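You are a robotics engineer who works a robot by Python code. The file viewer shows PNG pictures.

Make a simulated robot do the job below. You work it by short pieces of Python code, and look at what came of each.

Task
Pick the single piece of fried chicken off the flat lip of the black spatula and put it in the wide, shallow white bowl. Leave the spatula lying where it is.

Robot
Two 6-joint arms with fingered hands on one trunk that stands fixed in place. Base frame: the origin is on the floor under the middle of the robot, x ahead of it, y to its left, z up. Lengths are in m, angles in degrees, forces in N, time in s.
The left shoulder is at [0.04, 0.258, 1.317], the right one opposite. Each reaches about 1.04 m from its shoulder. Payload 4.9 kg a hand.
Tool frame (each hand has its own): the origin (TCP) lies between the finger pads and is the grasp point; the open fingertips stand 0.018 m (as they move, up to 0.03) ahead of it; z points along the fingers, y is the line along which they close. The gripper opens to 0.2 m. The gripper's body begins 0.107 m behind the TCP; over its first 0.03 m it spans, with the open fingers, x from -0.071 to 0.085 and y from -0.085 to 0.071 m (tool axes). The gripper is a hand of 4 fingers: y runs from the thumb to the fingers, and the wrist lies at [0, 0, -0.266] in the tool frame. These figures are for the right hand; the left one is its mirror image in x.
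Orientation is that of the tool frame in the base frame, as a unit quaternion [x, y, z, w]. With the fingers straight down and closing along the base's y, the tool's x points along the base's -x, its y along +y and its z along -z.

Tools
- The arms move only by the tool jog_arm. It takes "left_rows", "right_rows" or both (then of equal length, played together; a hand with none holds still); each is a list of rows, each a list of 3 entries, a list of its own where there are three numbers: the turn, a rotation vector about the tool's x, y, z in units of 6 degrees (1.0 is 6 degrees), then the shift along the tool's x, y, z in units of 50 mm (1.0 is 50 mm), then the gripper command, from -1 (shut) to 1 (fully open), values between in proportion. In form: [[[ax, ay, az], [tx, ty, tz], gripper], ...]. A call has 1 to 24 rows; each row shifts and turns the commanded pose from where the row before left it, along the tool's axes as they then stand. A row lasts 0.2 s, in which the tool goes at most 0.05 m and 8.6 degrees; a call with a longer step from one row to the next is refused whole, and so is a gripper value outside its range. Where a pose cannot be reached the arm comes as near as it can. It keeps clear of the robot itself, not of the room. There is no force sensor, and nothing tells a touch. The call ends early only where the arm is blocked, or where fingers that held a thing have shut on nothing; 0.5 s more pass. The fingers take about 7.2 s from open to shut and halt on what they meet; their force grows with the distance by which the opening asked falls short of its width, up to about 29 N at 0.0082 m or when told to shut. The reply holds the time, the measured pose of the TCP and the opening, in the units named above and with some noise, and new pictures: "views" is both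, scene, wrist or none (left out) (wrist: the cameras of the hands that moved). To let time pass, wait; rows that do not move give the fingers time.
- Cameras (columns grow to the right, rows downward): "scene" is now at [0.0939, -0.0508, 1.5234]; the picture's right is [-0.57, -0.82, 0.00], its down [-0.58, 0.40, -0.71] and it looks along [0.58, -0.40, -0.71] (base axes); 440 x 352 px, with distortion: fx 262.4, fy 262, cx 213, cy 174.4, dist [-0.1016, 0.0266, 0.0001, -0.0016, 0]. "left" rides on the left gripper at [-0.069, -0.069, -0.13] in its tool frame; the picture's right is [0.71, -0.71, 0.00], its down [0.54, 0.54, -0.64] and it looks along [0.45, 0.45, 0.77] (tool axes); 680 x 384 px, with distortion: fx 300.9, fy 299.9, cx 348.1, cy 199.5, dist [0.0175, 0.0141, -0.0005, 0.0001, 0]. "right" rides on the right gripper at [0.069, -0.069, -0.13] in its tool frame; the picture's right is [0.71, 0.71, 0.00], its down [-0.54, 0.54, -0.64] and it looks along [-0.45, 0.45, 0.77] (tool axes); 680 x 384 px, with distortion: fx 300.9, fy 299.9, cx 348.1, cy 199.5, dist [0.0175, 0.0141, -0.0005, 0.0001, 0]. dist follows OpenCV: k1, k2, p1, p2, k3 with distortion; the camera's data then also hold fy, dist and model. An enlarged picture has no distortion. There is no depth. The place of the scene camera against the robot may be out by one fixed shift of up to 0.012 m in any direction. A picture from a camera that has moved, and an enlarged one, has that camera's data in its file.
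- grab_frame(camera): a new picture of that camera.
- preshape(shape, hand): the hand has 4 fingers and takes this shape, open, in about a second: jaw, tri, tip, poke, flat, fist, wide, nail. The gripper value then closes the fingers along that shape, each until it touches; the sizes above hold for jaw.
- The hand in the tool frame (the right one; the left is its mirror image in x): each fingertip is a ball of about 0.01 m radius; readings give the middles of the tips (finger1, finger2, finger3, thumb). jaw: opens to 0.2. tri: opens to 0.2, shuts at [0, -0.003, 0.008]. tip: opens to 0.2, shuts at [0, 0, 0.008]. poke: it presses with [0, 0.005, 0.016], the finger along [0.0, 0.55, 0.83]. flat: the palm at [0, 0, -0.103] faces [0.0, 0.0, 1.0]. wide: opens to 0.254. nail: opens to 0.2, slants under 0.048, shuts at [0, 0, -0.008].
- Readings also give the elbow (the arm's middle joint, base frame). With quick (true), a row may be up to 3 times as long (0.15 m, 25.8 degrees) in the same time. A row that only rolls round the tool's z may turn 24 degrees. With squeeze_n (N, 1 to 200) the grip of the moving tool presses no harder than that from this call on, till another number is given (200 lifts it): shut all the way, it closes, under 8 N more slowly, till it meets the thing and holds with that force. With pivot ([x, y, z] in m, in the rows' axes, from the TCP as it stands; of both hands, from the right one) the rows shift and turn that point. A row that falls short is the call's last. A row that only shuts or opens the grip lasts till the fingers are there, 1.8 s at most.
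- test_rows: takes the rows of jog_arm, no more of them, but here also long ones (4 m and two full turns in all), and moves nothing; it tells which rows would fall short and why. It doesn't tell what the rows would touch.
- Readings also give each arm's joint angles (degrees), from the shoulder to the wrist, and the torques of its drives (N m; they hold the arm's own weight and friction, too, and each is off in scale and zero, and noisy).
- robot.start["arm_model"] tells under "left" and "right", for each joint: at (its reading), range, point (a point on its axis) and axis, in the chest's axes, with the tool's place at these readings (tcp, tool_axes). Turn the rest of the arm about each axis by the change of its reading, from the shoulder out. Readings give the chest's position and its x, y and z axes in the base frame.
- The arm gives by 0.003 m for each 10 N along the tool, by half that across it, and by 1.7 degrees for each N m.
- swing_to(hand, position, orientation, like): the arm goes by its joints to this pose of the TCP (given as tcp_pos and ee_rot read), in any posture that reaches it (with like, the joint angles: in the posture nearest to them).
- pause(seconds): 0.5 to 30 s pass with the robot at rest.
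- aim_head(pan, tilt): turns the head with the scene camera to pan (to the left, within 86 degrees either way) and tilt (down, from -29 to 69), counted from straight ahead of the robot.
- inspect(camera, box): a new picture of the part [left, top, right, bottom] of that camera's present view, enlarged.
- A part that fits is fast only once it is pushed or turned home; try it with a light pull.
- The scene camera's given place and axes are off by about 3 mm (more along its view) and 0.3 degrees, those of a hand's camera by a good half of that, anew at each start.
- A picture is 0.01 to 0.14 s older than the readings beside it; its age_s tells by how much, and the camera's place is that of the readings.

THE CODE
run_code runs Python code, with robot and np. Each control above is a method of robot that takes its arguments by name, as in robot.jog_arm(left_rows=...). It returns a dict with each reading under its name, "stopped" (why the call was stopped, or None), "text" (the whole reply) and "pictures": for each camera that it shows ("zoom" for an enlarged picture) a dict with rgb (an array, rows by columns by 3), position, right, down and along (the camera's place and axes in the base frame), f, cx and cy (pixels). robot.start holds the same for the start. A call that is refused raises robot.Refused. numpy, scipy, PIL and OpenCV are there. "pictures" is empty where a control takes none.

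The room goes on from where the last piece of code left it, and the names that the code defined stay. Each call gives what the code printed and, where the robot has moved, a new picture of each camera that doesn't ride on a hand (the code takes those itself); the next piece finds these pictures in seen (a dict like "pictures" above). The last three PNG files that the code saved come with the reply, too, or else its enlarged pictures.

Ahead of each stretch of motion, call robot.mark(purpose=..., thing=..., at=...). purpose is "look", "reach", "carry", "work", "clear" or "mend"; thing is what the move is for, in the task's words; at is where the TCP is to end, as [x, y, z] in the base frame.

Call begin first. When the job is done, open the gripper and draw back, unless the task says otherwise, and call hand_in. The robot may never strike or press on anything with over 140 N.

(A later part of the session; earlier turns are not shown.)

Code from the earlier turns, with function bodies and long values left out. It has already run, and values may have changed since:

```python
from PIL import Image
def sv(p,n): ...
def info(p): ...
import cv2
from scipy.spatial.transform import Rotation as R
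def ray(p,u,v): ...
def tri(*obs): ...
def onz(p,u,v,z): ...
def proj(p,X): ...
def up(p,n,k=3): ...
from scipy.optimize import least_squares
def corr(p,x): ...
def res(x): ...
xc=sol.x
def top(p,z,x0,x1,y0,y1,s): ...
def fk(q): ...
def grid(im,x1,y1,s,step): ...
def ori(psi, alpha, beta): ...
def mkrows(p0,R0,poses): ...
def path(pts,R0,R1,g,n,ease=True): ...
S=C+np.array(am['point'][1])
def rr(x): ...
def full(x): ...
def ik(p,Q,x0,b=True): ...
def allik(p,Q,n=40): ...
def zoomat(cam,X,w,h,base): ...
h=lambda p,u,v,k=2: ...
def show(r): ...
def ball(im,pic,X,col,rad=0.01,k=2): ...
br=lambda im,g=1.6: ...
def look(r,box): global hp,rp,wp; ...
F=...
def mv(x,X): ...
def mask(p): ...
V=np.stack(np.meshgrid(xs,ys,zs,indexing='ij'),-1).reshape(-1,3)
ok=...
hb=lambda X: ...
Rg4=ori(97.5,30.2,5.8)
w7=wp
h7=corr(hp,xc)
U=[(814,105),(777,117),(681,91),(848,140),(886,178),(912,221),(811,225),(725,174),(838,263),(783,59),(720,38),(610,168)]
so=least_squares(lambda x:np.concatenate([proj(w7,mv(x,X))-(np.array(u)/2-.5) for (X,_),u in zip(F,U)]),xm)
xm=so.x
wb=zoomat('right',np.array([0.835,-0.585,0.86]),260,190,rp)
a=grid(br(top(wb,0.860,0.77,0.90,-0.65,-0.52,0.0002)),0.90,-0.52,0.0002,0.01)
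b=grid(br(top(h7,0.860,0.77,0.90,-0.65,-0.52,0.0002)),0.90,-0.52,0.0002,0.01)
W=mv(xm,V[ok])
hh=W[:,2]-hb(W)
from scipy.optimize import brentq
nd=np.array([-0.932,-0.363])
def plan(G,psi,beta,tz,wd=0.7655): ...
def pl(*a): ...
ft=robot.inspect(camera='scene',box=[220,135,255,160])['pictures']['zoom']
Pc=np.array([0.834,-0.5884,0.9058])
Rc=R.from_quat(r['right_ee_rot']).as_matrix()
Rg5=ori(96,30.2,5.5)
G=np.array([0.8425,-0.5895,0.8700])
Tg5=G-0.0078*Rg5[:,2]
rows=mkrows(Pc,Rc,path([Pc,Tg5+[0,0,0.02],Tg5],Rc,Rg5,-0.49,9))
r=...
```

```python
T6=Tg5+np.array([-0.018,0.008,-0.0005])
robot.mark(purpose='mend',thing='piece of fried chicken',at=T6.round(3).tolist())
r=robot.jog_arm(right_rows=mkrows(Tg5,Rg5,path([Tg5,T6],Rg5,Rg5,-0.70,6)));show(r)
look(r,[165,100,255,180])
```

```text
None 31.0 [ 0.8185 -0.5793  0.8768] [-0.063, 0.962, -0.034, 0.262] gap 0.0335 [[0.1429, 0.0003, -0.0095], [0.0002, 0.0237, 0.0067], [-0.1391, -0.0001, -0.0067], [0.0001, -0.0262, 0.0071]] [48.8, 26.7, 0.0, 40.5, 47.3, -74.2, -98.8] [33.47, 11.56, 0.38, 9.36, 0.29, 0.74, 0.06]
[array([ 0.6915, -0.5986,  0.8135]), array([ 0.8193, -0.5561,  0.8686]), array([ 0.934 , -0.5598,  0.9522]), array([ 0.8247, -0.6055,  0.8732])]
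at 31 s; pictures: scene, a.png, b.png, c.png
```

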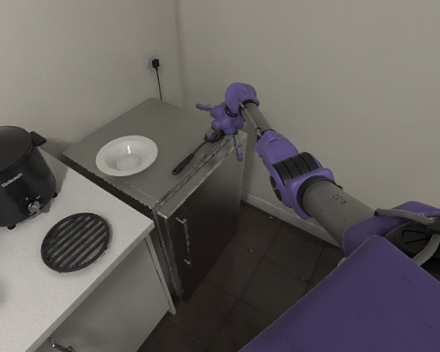

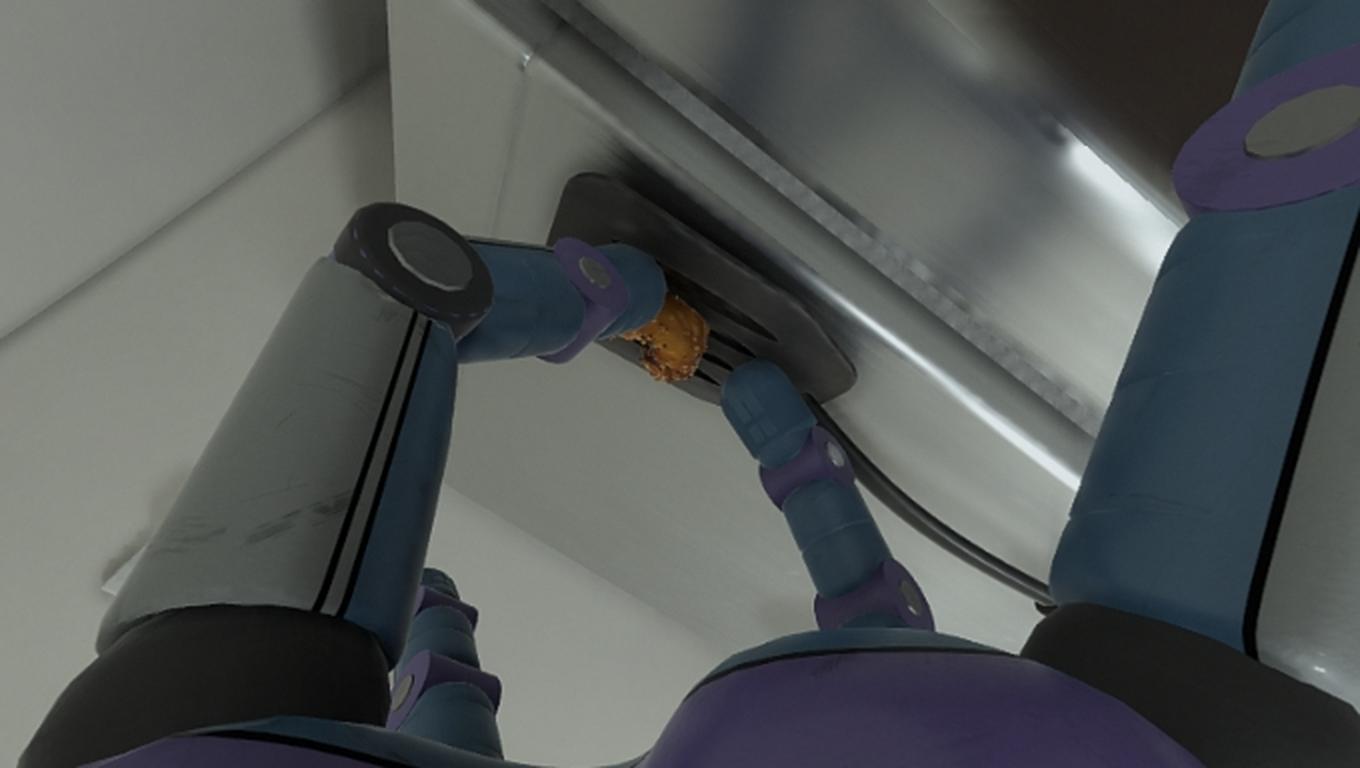

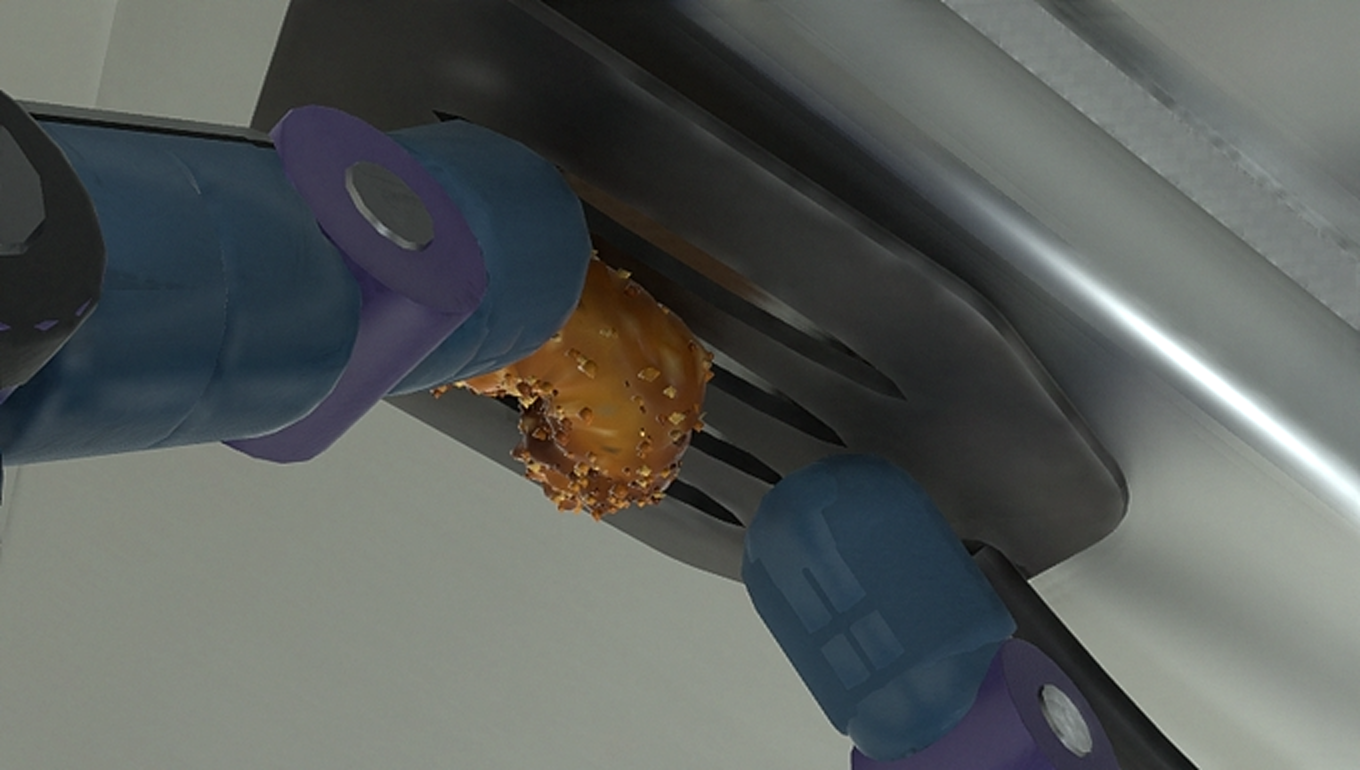

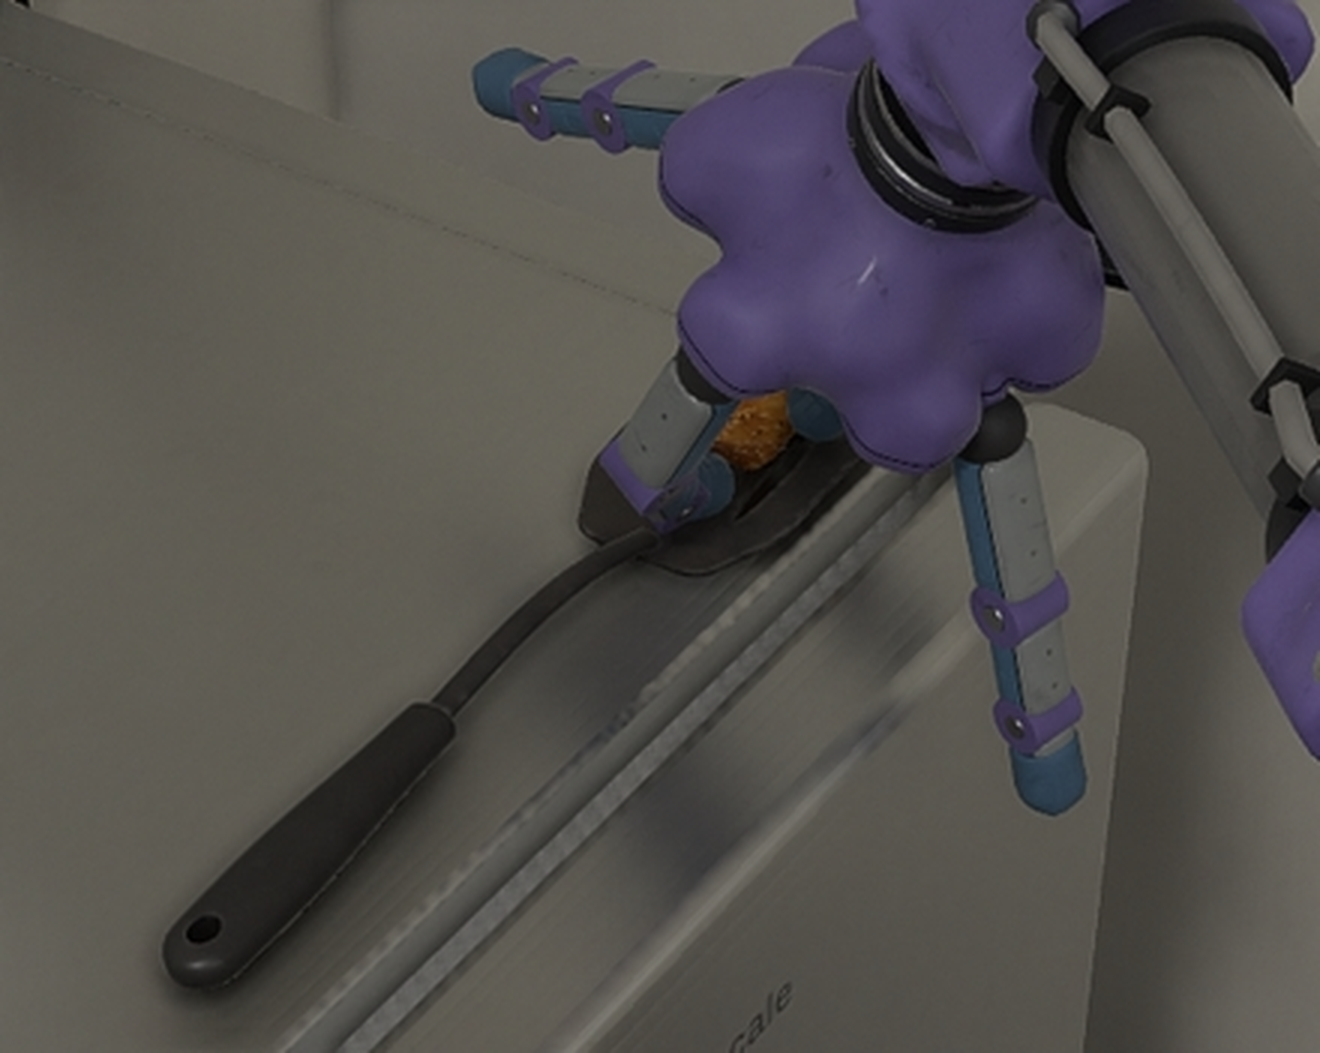

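```python
T7=np.array([0.832,-0.587,0.932]);Rg7=ori(97,32,7)
robot.mark(purpose='mend',thing='piece of fried chicken',at=T7.tolist())
r=robot.jog_arm(right_rows=mkrows(T6,Rg5,path([T6,T6+[0,0,0.035],T7],Rg5,Rg7,-0.4,6)));show(r)
r=robot.preshape(shape='nail',hand='right');show(r);print(r['text'][:300])
look(r,[165,100,255,180])
```

```text
None 32.6 [ 0.8316 -0.5869  0.9311] [-0.074, 0.957, -0.041, 0.278] gap 0.0578 [[0.1465, 0.0005, -0.0134], [-0.0008, 0.0401, 0.0075], [-0.1466, 0.0003, -0.0125], [-0.0004, -0.0395, 0.0086]] [51.0, 27.7, 0.0, 43.4, 48.6, -78.1, -98.1] [32.61, 10.28, 0.42, 9.79, 0.03, 0.79, 0.09]
[array([ 0.7021, -0.61  ,  0.8653]), array([ 0.8315, -0.5475,  0.9204]), array([ 0.9472, -0.562 ,  1.0187]), array([ 0.8413, -0.6261,  0.9288])]
None 33.5 [ 0.8317 -0.5867  0.9312] [-0.074, 0.957, -0.041, 0.278] gap 0.1893 [[0.1465, 0.0005, -0.0134], [-0.0005, 0.1091, 0.0089], [-0.1466, 0.0003, -0.0125], [-0.0001, -0.1085, 0.0088]] [51.0, 27.7, 0.0, 43.5, 48.6, -78.0, -98.0] [32.55, 10.74, 0.52, 9.8, 0.17, 0.74, 0.02]
[array([ 0.7022, -0.6098,  0.8654]), array([ 0.8239, -0.4794,  0.9109]), array([ 0.9473, -0.5618,  1.0188]), array([ 0.8494, -0.694 ,  0.9368])]
t: 33.5
left_tcp_pos: [0.4443, 0.4044, 1.1089]
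left_ee_rot: [0.0, 1.0, 0.0, 0.0]
left_finger_gap: 0.1999
left_shape: jaw
left_fingertips: [[-0.1103, -0.0001, 0.008], [0.0003, 0.1102, 0.0081], [0.1109, 0.0004, 0.0084], [-0.0001, -0.1099, 0.0074]]
left_joint angles: [-9.5, 130.1, 0.0, 121.6, -79.2, 72
at 34 s; pictures: scene, a.png, b.png, c.png
```

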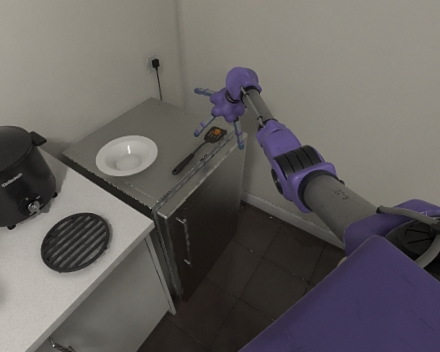

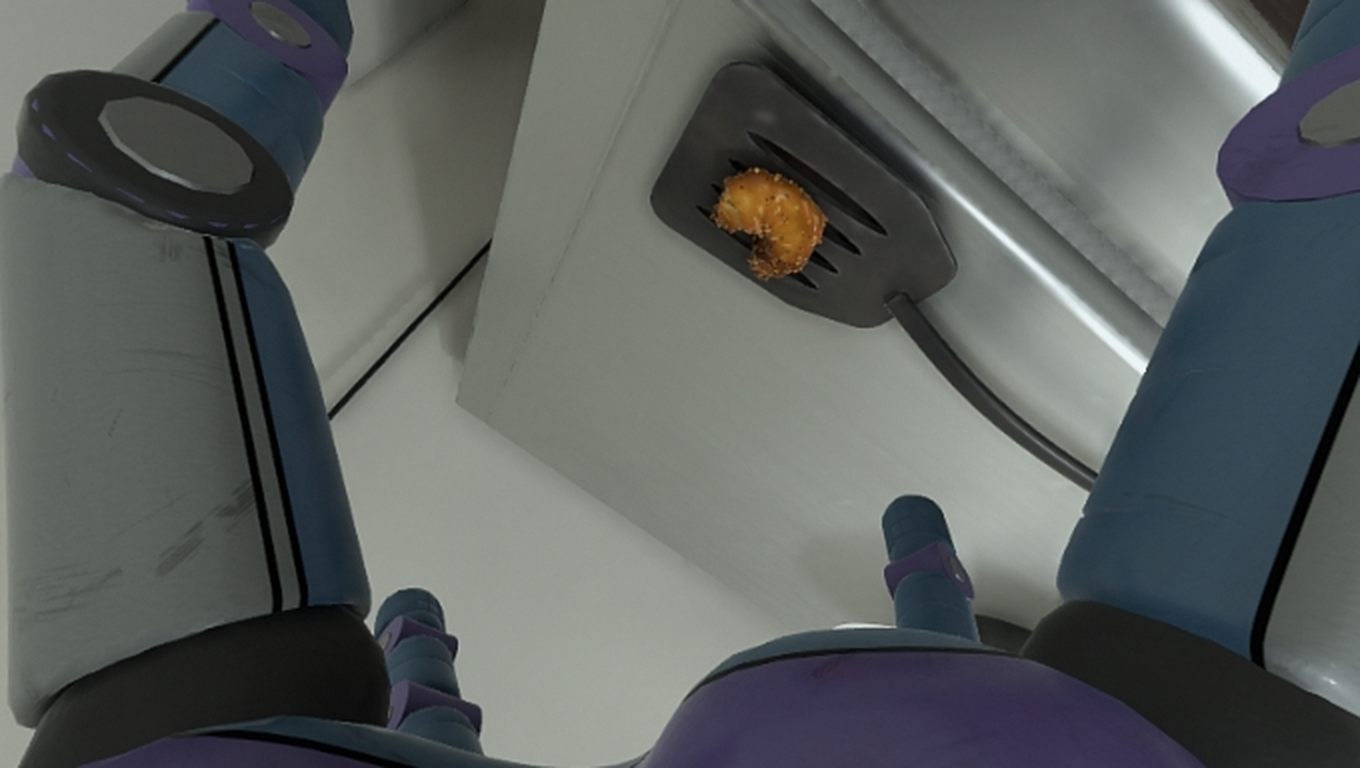

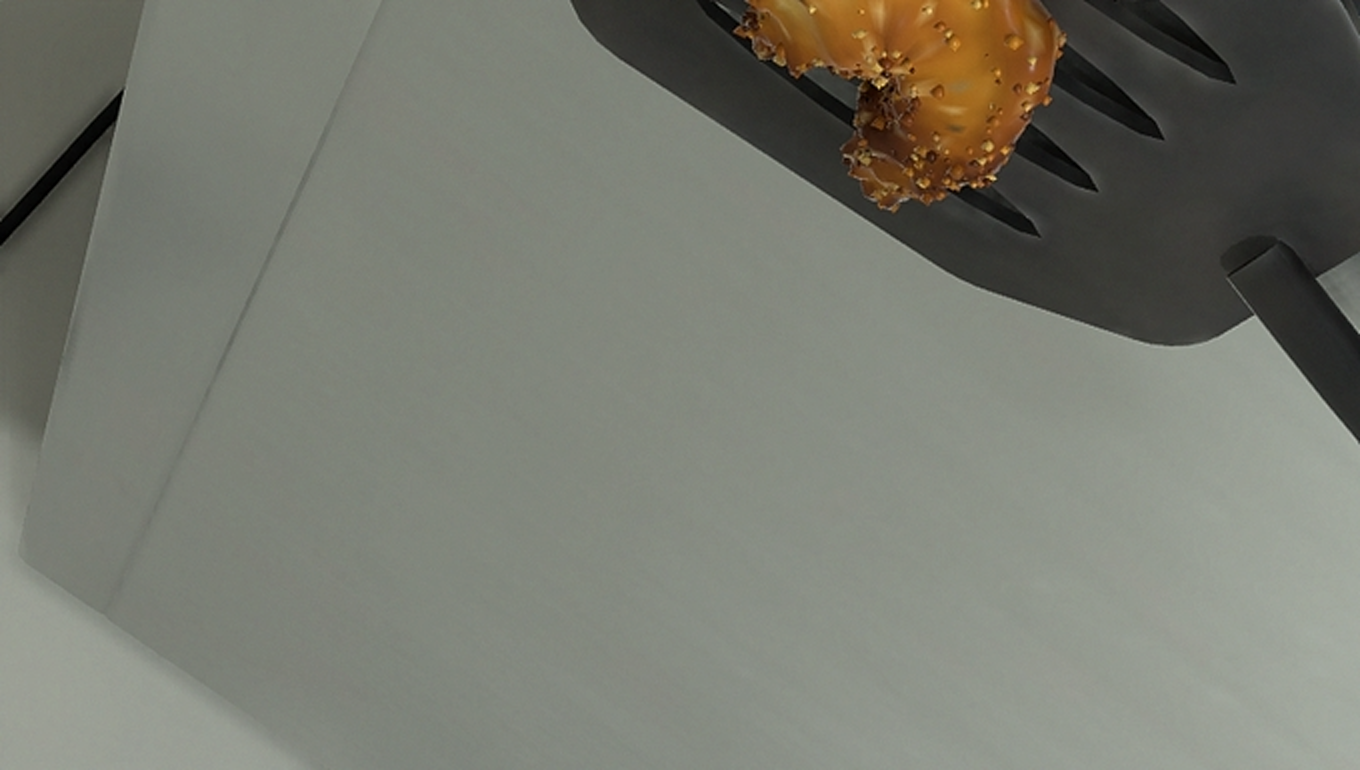

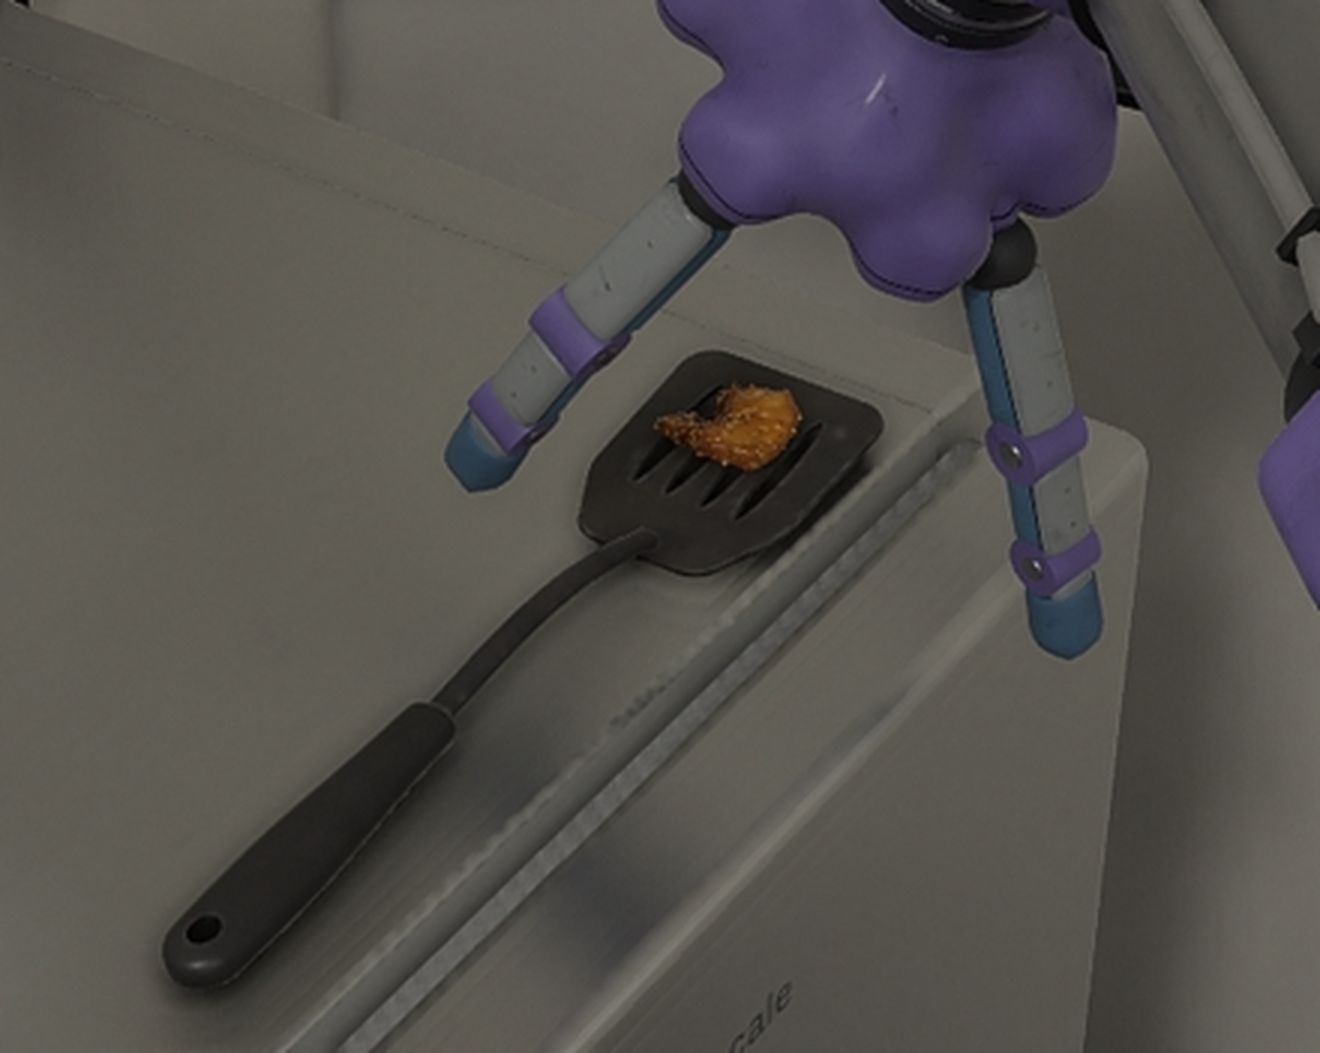

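```python
w8=zoomat('right',np.array([0.838,-0.587,0.865]),170,96,rp);h8=corr(robot.inspect(camera='scene',box=[180,108,254,167])['pictures']['zoom'],xc)
r=robot.jog_arm(right_rows=[[[0,0,0],[0,0,0],-0.53]]*3);show(r)
look(r,[175,100,255,170])
up(w8,'d.png',2)
up(rp,'e.png',2);up(hp,'f.png',3)
```

```text
None 37.1 [ 0.8316 -0.5868  0.9312] [-0.074, 0.957, -0.041, 0.278] gap 0.0484 [[0.146, -0.0003, -0.0139], [0.0001, 0.0332, -0.0073], [-0.1444, 0.0002, -0.0105], [-0.0002, -0.033, -0.0067]] [51.0, 27.7, 0.0, 43.5, 48.6, -78.0, -98.0] [33.12, 11.31, 0.5, 9.71, 0.15, 0.73, 0.08]
[array([ 0.7023, -0.6106,  0.8662]), array([ 0.8236, -0.5538,  0.9333]), array([ 0.9464, -0.5625,  1.016 ]), array([ 0.8321, -0.619 ,  0.9409])]
at 37 s; pictures: scene, d.png, e.png, f.png
```

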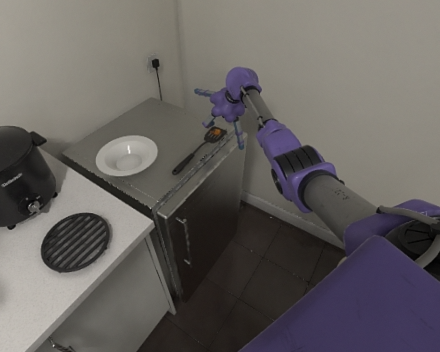

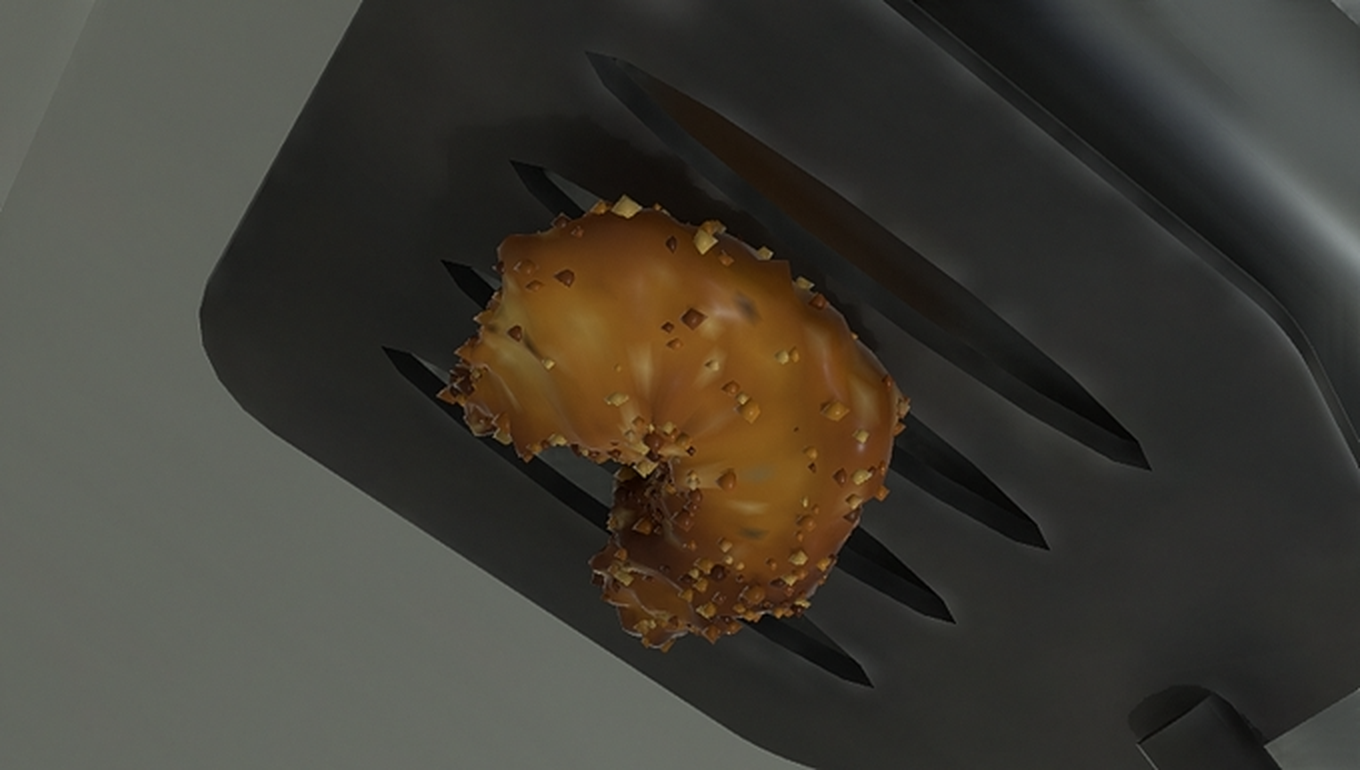

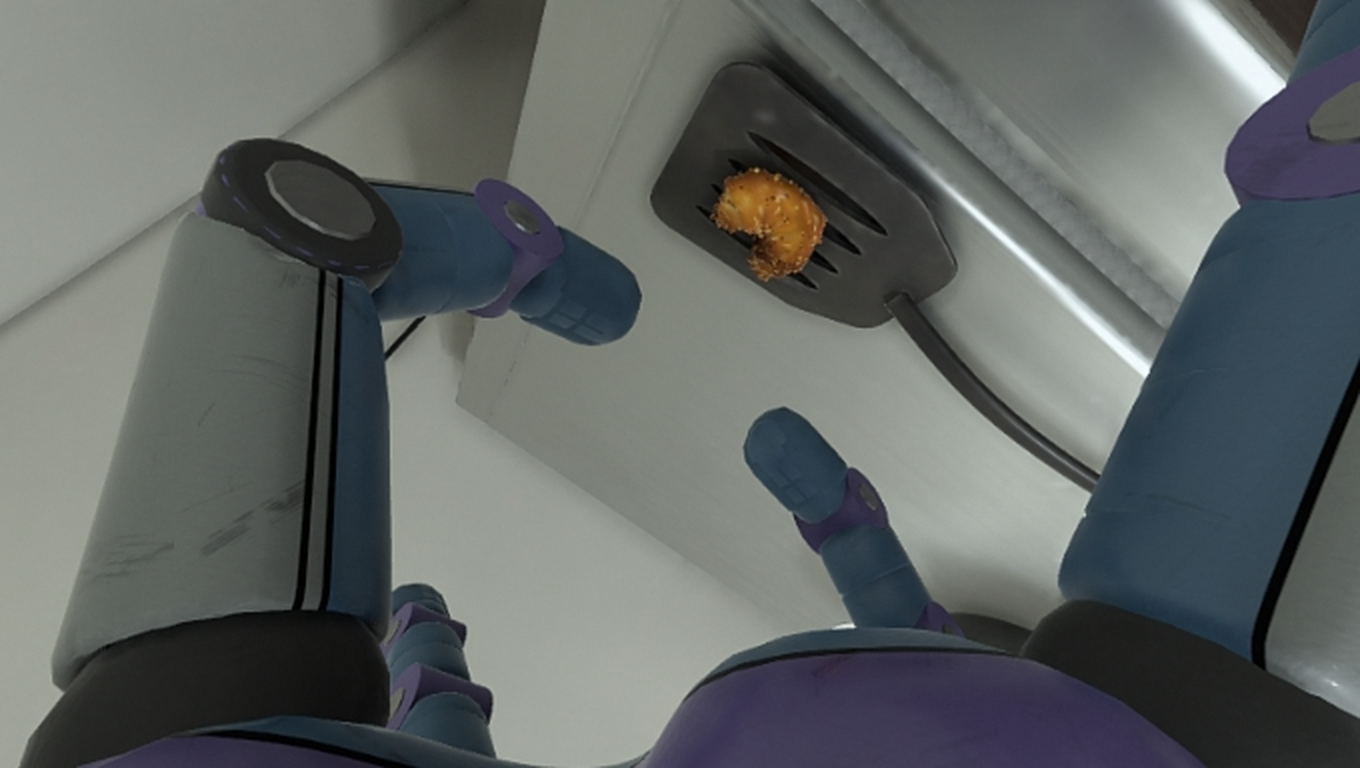

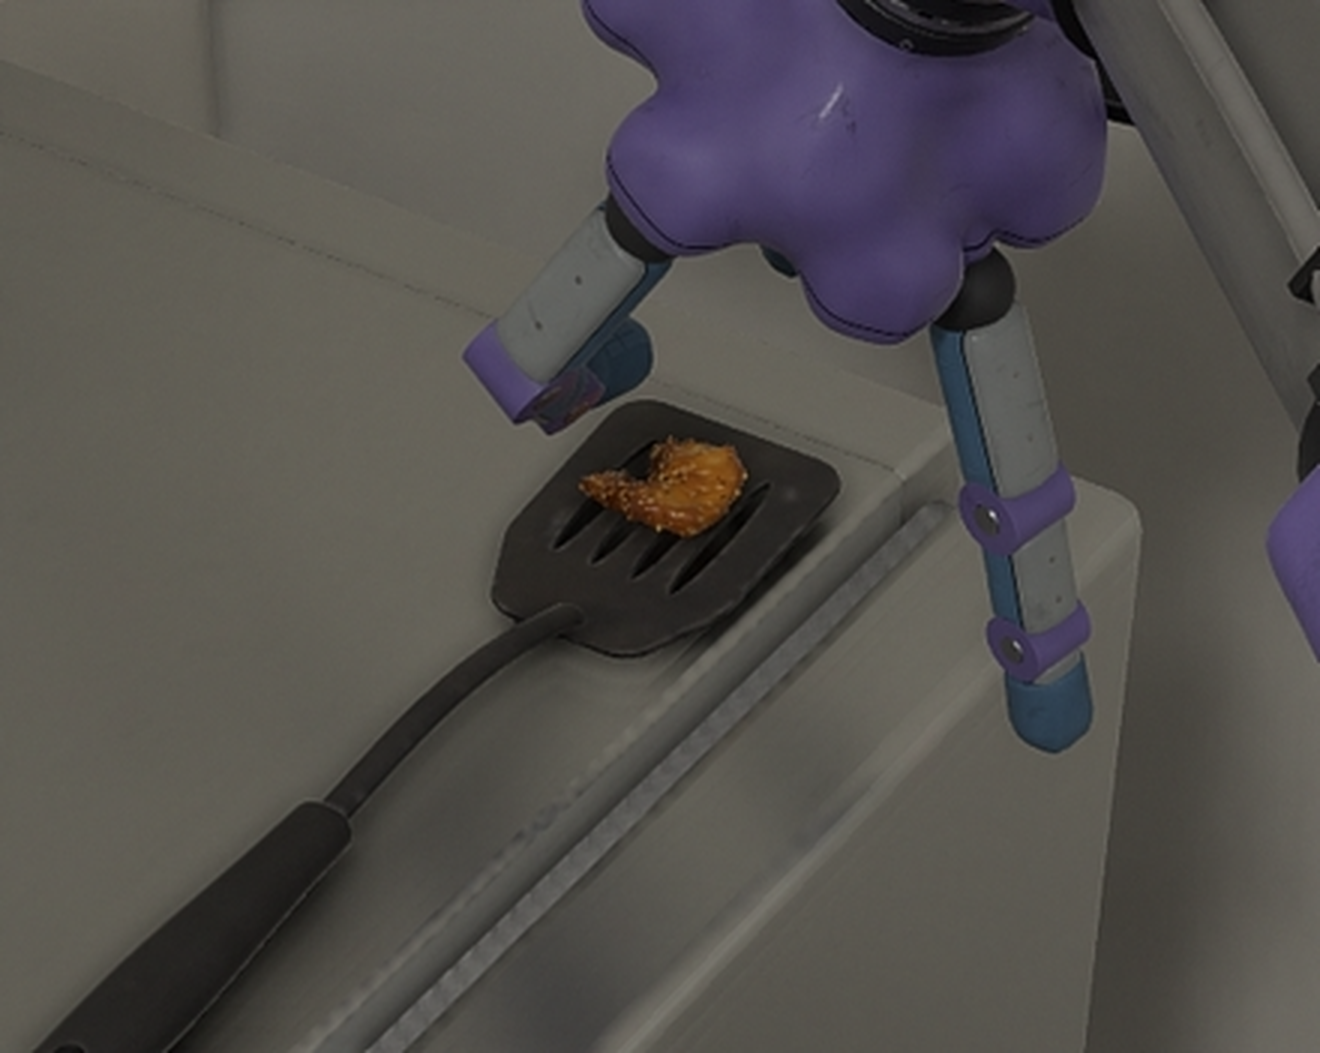

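```python
U=[(745,308),(692,319),(565,277),(785,356),(834,409),(861,476),(727,479),(617,399),(752,534),(705,239),(625,207),(438,397)]
so=least_squares(lambda x:np.concatenate([proj(w8,mv(x,X))-(np.array(u)/2-.5) for (X,_),u in zip(F,U)]),xm);xm=so.x;print(xm[:2],np.degrees(xm[2]),so.fun.round(1))
def outline(xm,pics,z=0.8665):
    W=mv(xm,V[ok]);hh=W[:,2]-hb(W);ims=[]
    for pic in pics:
        im=grid(br(top(pic,z,0.79,0.88,-0.63,-0.54,0.00015)),0.88,-0.54,0.00015,0.01)
        m=np.zeros(im.shape[:2],'u1')
        for X in W[np.abs(hh-0.0075)<0.0005]:cv2.circle(m,(int((-0.54-X[1])/0.00015),int((0.88-X[0])/0.00015)),3,255,-1)
        cv2.drawContours(im,cv2.findContours(m,cv2.RETR_EXTERNAL,cv2.CHAIN_APPROX_NONE)[0],-1,(255,0,0),1);ims.append(im)
    return np.hstack(ims)
Image.fromarray(outline(xm,[w8,h8])).save('a.png')
Q=R.from_quat(r['right_ee_rot']).as_matrix();p=np.array(r['right_tcp_pos'])
ft=zoomat('right',p+Q@[0,-0.01,-0.008],220,150,rp)
im=cv2.resize(br(ft['rgb'],1.6),None,fx=2,fy=2,interpolation=cv2.INTER_CUBIC)
for i in(1,3):ball(im,ft,p+Q@np.array(r['right_fingertips'][i]),(255,0,0))
Image.fromarray(im).save('b.png')
for Gx in([0.839,-0.588],[0.842,-0.588]):
    for be in(5,7,9):
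        print(Gx,be,[(psi,pl(np.array(Gx+[0.8705]),psi,be,-0.007,0.767)) for psi in(90,95,100,104)])
```

```text
[0.00528378 0.00135389] -20.22276631592689 [ 0.6 -0.3  0.5 -0.8 -1.6 -1.2  1.1  0.3  0.2  1.   1.1  0.5 -0.3  0.8
 -2.5  0.8  2.1 -1.8 -0.2 -1.1 -0.3  3.1 -0.9 -1.1]
[0.839, -0.588] 5 [(90, (31.1, -0.004)), (95, (32.7, -0.0023)), (100, (35.4, -0.0021)), (104, (39.0, -0.0035))]
[0.839, -0.588] 7 [(90, (30.0, -0.0027)), (95, (31.2, -0.0007)), (100, (33.3, -0.0003)), (104, (36.0, -0.0013))]
[0.839, -0.588] 9 [(90, (29.0, -0.0014)), (95, (29.8, 0.0009)), (100, (31.4, 0.0016)), (104, (33.4, 0.0008))]
[0.842, -0.588] 5 [(90, (32.1, -0.0077)), (95, (33.9, -0.006)), (100, (36.8, -0.0059)), (104, (40.9, -0.0074))]
[0.842, -0.588] 7 [(90, (31.0, -0.0064)), (95, (32.3, -0.0044)), (100, (34.6, -0.0041)), (104, (37.7, -0.0053))]
[0.842, -0.588] 9 [(90, (30.0, -0.0051)), (95, (30.9, -0.0029)), (100, (32.6, -0.0023)), (104, (34.9, -0.0032))]
at 37 s; pictures: a.png, b.png
```

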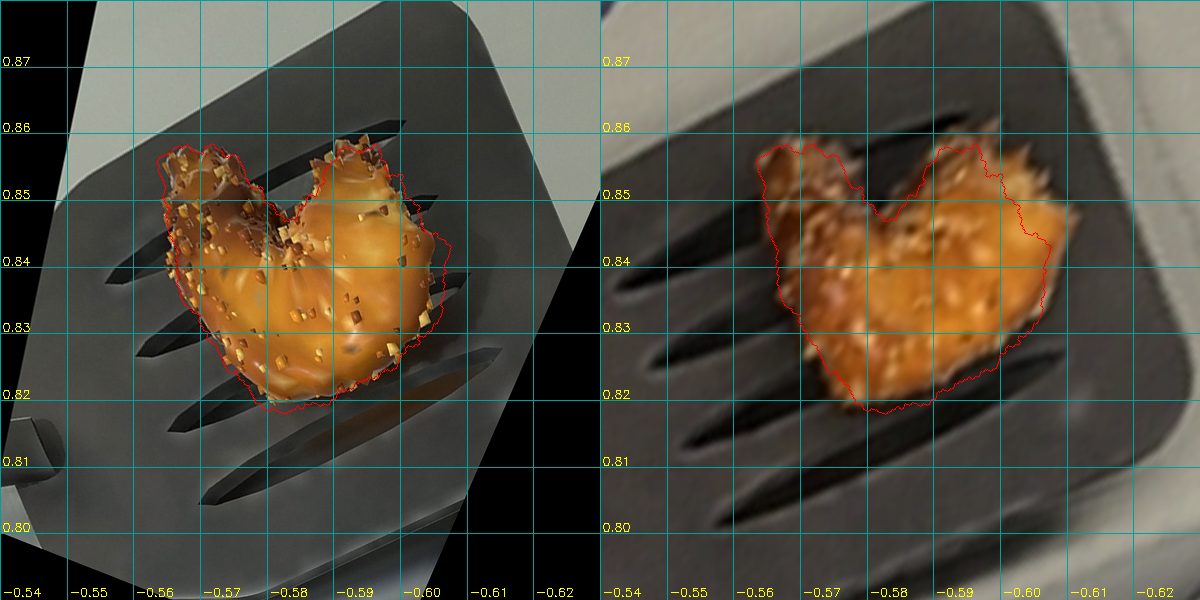

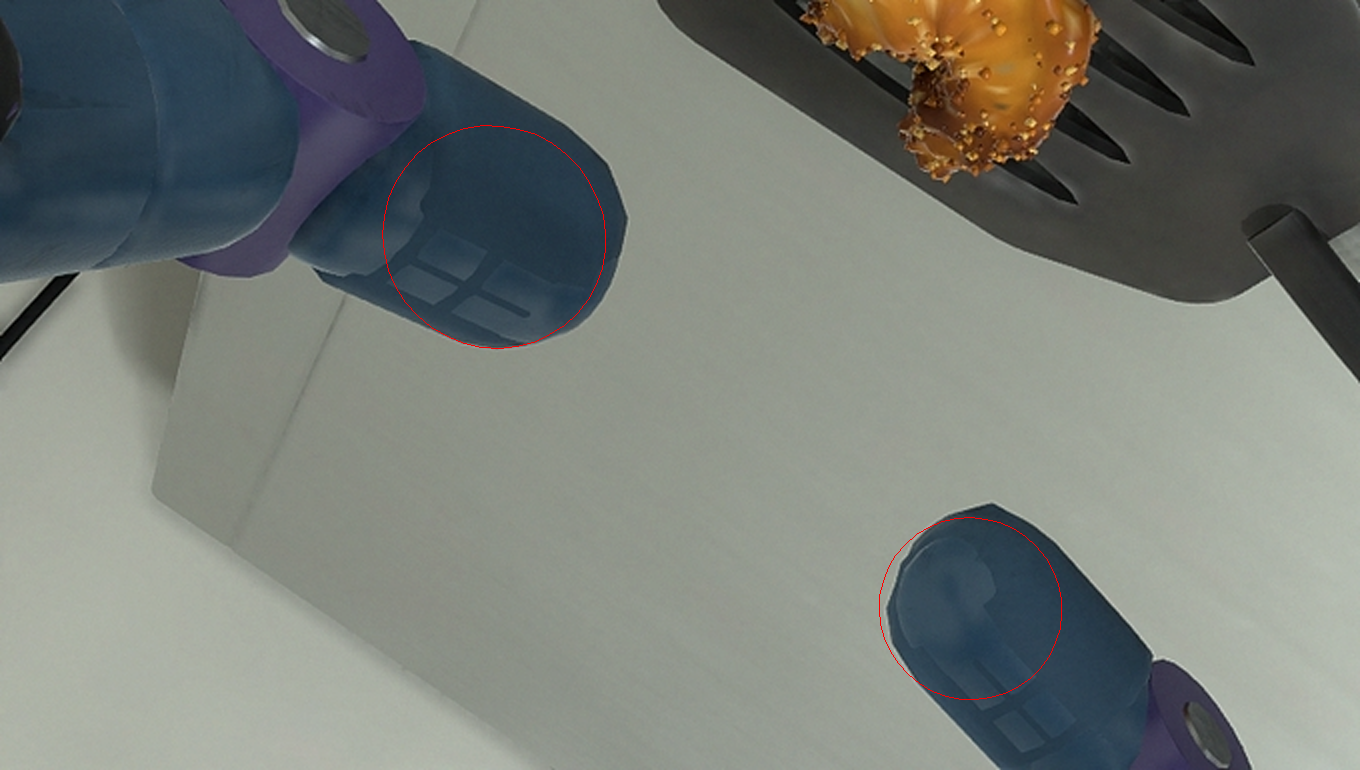

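```python
def handle():
    z=robot.inspect(camera='scene',box=[150,130,224,189])['pictures']['zoom']
    m=z['rgb'].astype(float).mean(2)
    u,v=proj(corr(z,xc),[0.733,-0.33,0.865]).astype(int)
    s=m[v-30:v+30,u-30:u+30];w=np.clip(75-s,0,25)
    yy,xx=np.mgrid[:60,:60];return np.array([(w*xx).sum(),(w*yy).sum()])/w.sum()
hd0=handle();print(hd0,handle())
G=np.array([0.8368,-0.587,0.880]);print(pl(np.array([0.8368,-0.587,0.870]),95,5.5,-0.007,0.767))
Rg8=ori(95,31.6,5.5);T8=G+0.007*Rg8[:,2]
robot.mark(purpose='mend',thing='piece of fried chicken',at=(T8-[0,0,0.008]).round(3).tolist())
r=robot.jog_arm(right_rows=mkrows(T7,Rg7,path([T7,T8+[-0.005,0,0.015],T8],Rg7,Rg8,-0.53,9)));show(r);print(T8,handle()-hd0)
look(r,[165,100,255,180])
```

```text
[38.18970129 33.07784468] [38.19483078 33.07009453]
(31.4, 0.0005)
None 39.4 [ 0.8401 -0.5858  0.8733] [-0.054, 0.96, -0.034, 0.274] gap 0.0485 [[0.1454, -0.0002, -0.013], [0.0001, 0.0332, -0.0073], [-0.1434, 0.0001, -0.0115], [0.0003, -0.0331, -0.0077]] [55.7, 25.5, 0.0, 28.0, 43.8, -66.1, -104.7] [34.87, 10.06, 0.61, 9.78, 0.16, 0.75, 0.08]
[array([ 0.7105, -0.6033,  0.8084]), array([ 0.8333, -0.5526,  0.8763]), array([ 0.9551, -0.5678,  0.9579]), array([ 0.8386, -0.6184,  0.8828])]
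[ 0.84050375 -0.58724959  0.87406536] [ 0.34674183 -0.18417563]
at 39 s; pictures: scene, a.png, b.png, c.png
```

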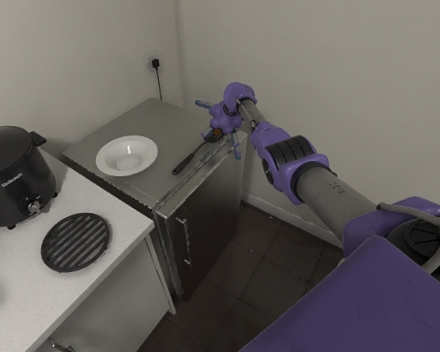

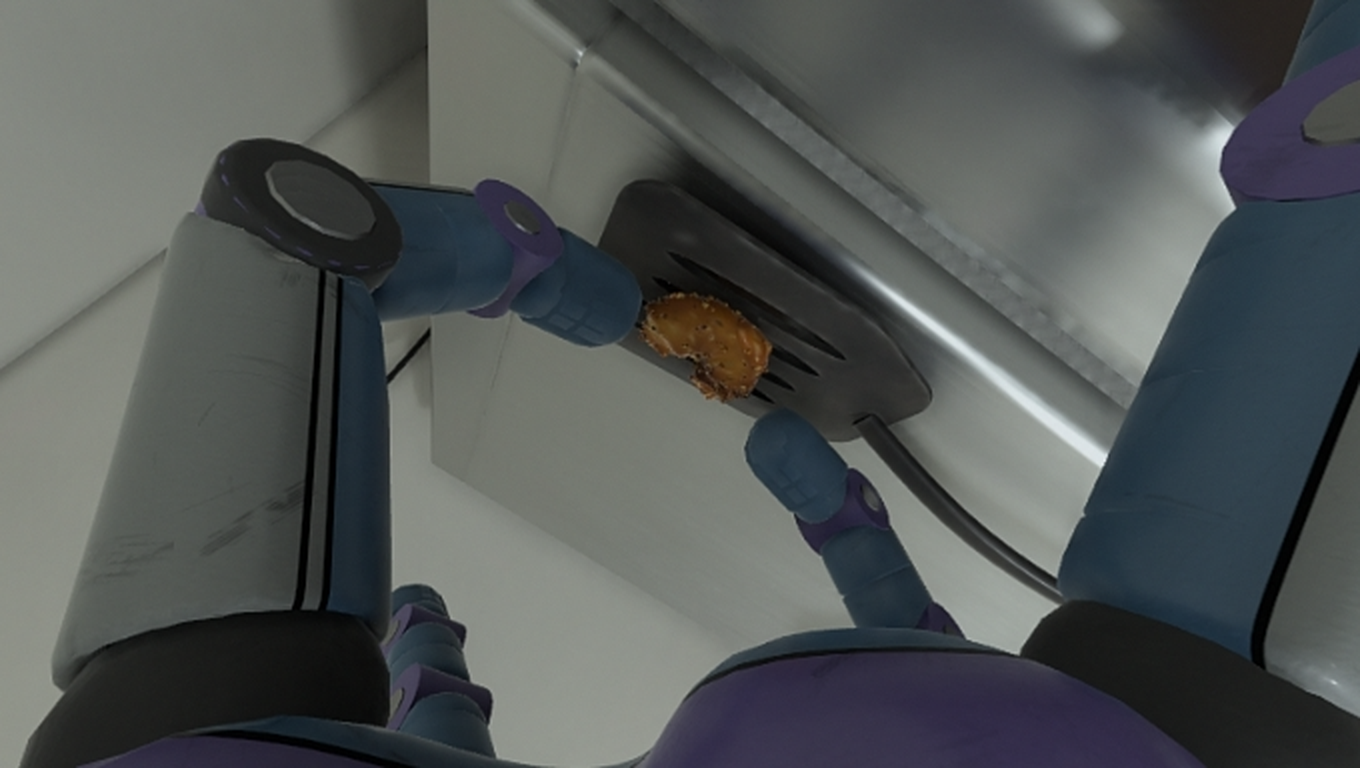

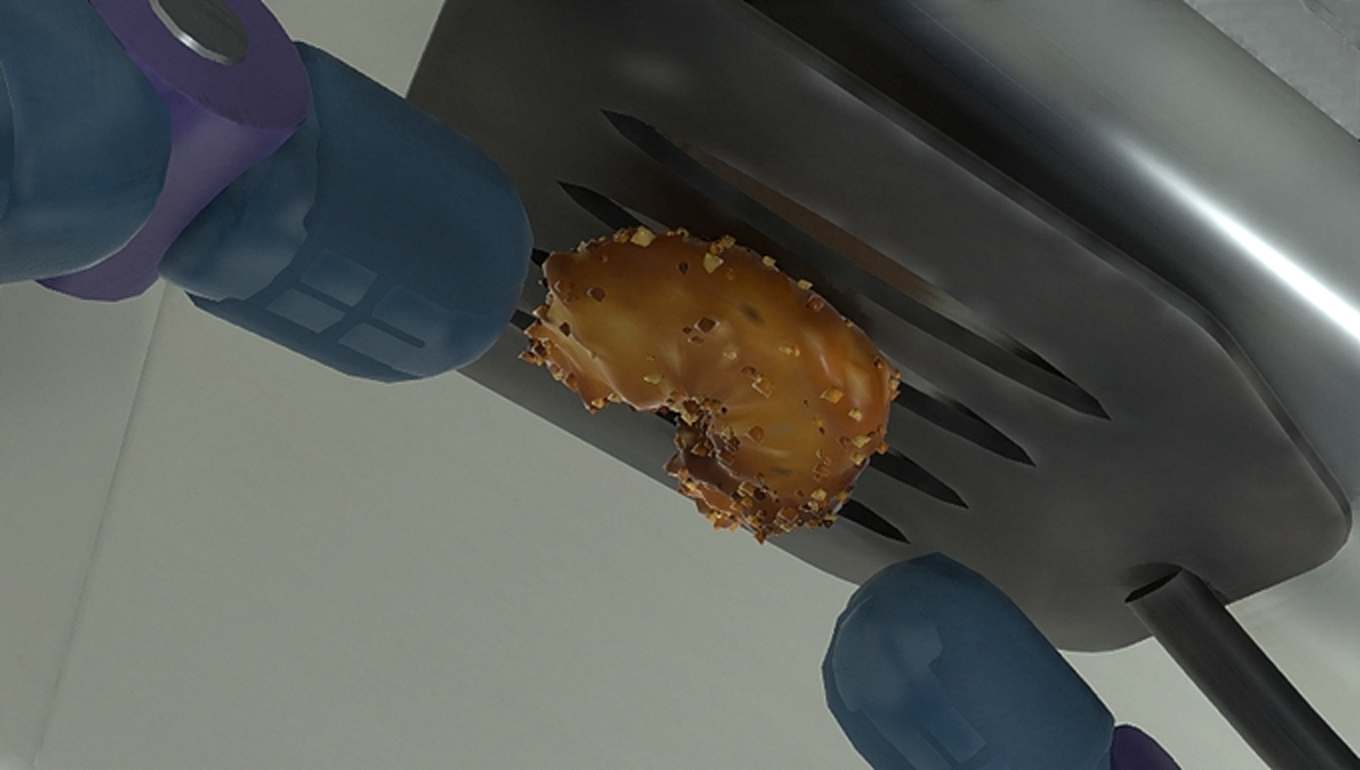

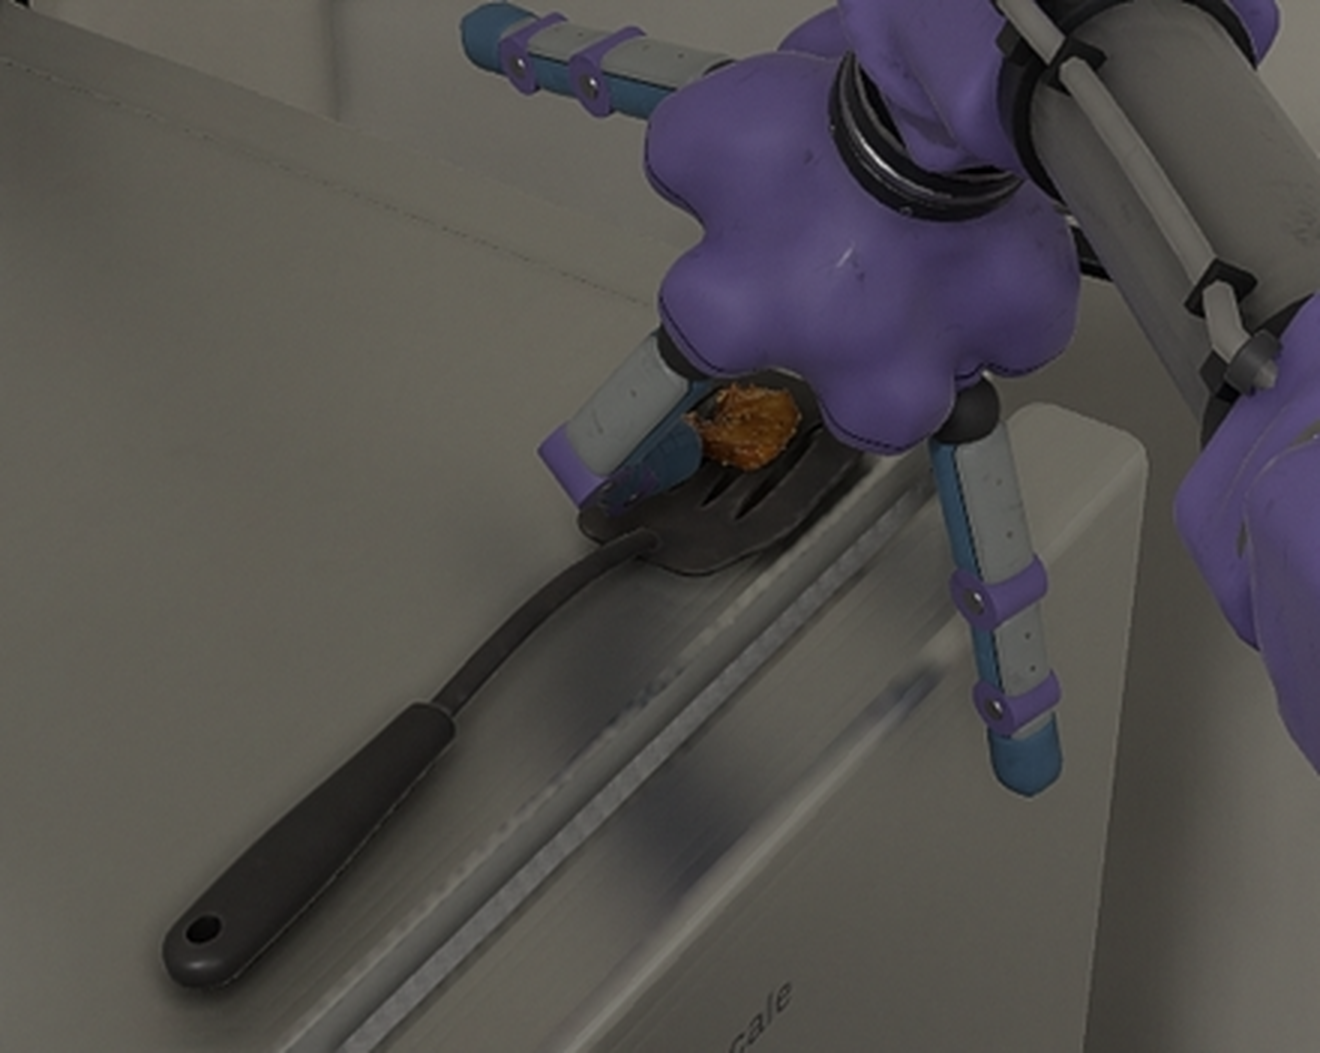

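```python
hd0=handle();Tc=T8.copy()
for dz in(0.005,0.003,0.002):
    Tn=Tc+np.array([0.0002,-0.0003,-dz])
    r=robot.jog_arm(right_rows=mkrows(Tc,Rg8,path([Tc,Tn],Rg8,Rg8,-0.53,2 if dz>0.004 else 1)));Tc=Tn
    show(r);dh=handle()-hd0;print('cmd',Tc,'handle',dh)
    if np.linalg.norm(dh)>0.8 or r['right_joint torques'][0]<32 or r['stopped']:break
look(r,[165,100,255,180])
```

```text
None 40.0 [ 0.8395 -0.5857  0.8673] [-0.054, 0.96, -0.034, 0.274] gap 0.0485 [[0.1454, -0.0002, -0.013], [0.0001, 0.0332, -0.0073], [-0.1434, 0.0001, -0.0115], [0.0003, -0.0331, -0.0077]] [56.1, 25.4, 0.0, 26.7, 43.5, -65.2, -105.5] [33.95, 9.1, 0.87, 9.76, 0.15, 0.78, 0.08]
[array([ 0.7099, -0.6032,  0.8024]), array([ 0.8327, -0.5525,  0.8703]), array([ 0.9545, -0.5677,  0.9519]), array([ 0.838 , -0.6183,  0.8768])]
cmd [ 0.84070375 -0.58754959  0.86906536] handle [-0.35867365  0.17797799]
None 40.5 [ 0.8385 -0.5884  0.8645] [-0.053, 0.96, -0.035, 0.273] gap 0.0485 [[0.1454, -0.0002, -0.013], [0.0001, 0.0332, -0.0073], [-0.1434, 0.0001, -0.0115], [0.0003, -0.0331, -0.0077]] [56.3, 25.4, 0.0, 25.9, 43.4, -64.5, -106.0] [33.65, 9.82, 0.56, 9.65, 0.33, 0.76, 0.04]
[array([ 0.7087, -0.6057,  0.7999]), array([ 0.8318, -0.5552,  0.8675]), array([ 0.9536, -0.5705,  0.9489]), array([ 0.8369, -0.621 ,  0.8741])]
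cmd [ 0.84090375 -0.58784959  0.86606536] handle [-0.33497971  0.18627324]
None 41.0 [ 0.8392 -0.5859  0.8631] [-0.054, 0.96, -0.035, 0.273] gap 0.0485 [[0.1454, -0.0002, -0.013], [0.0001, 0.0332, -0.0073], [-0.1434, 0.0001, -0.0115], [0.0003, -0.0331, -0.0077]] [56.6, 25.3, 0.0, 25.1, 43.2, -63.9, -106.4] [34.41, 9.13, 0.71, 9.72, 0.09, 0.77, 0.13]
[array([ 0.7095, -0.6035,  0.7985]), array([ 0.8325, -0.5527,  0.866 ]), array([ 0.9543, -0.5678,  0.9475]), array([ 0.8377, -0.6185,  0.8727])]
cmd [ 0.84110375 -0.58814959  0.86406536] handle [-0.34365598  0.19021694]
at 41 s; pictures: scene, a.png, b.png, c.png
```

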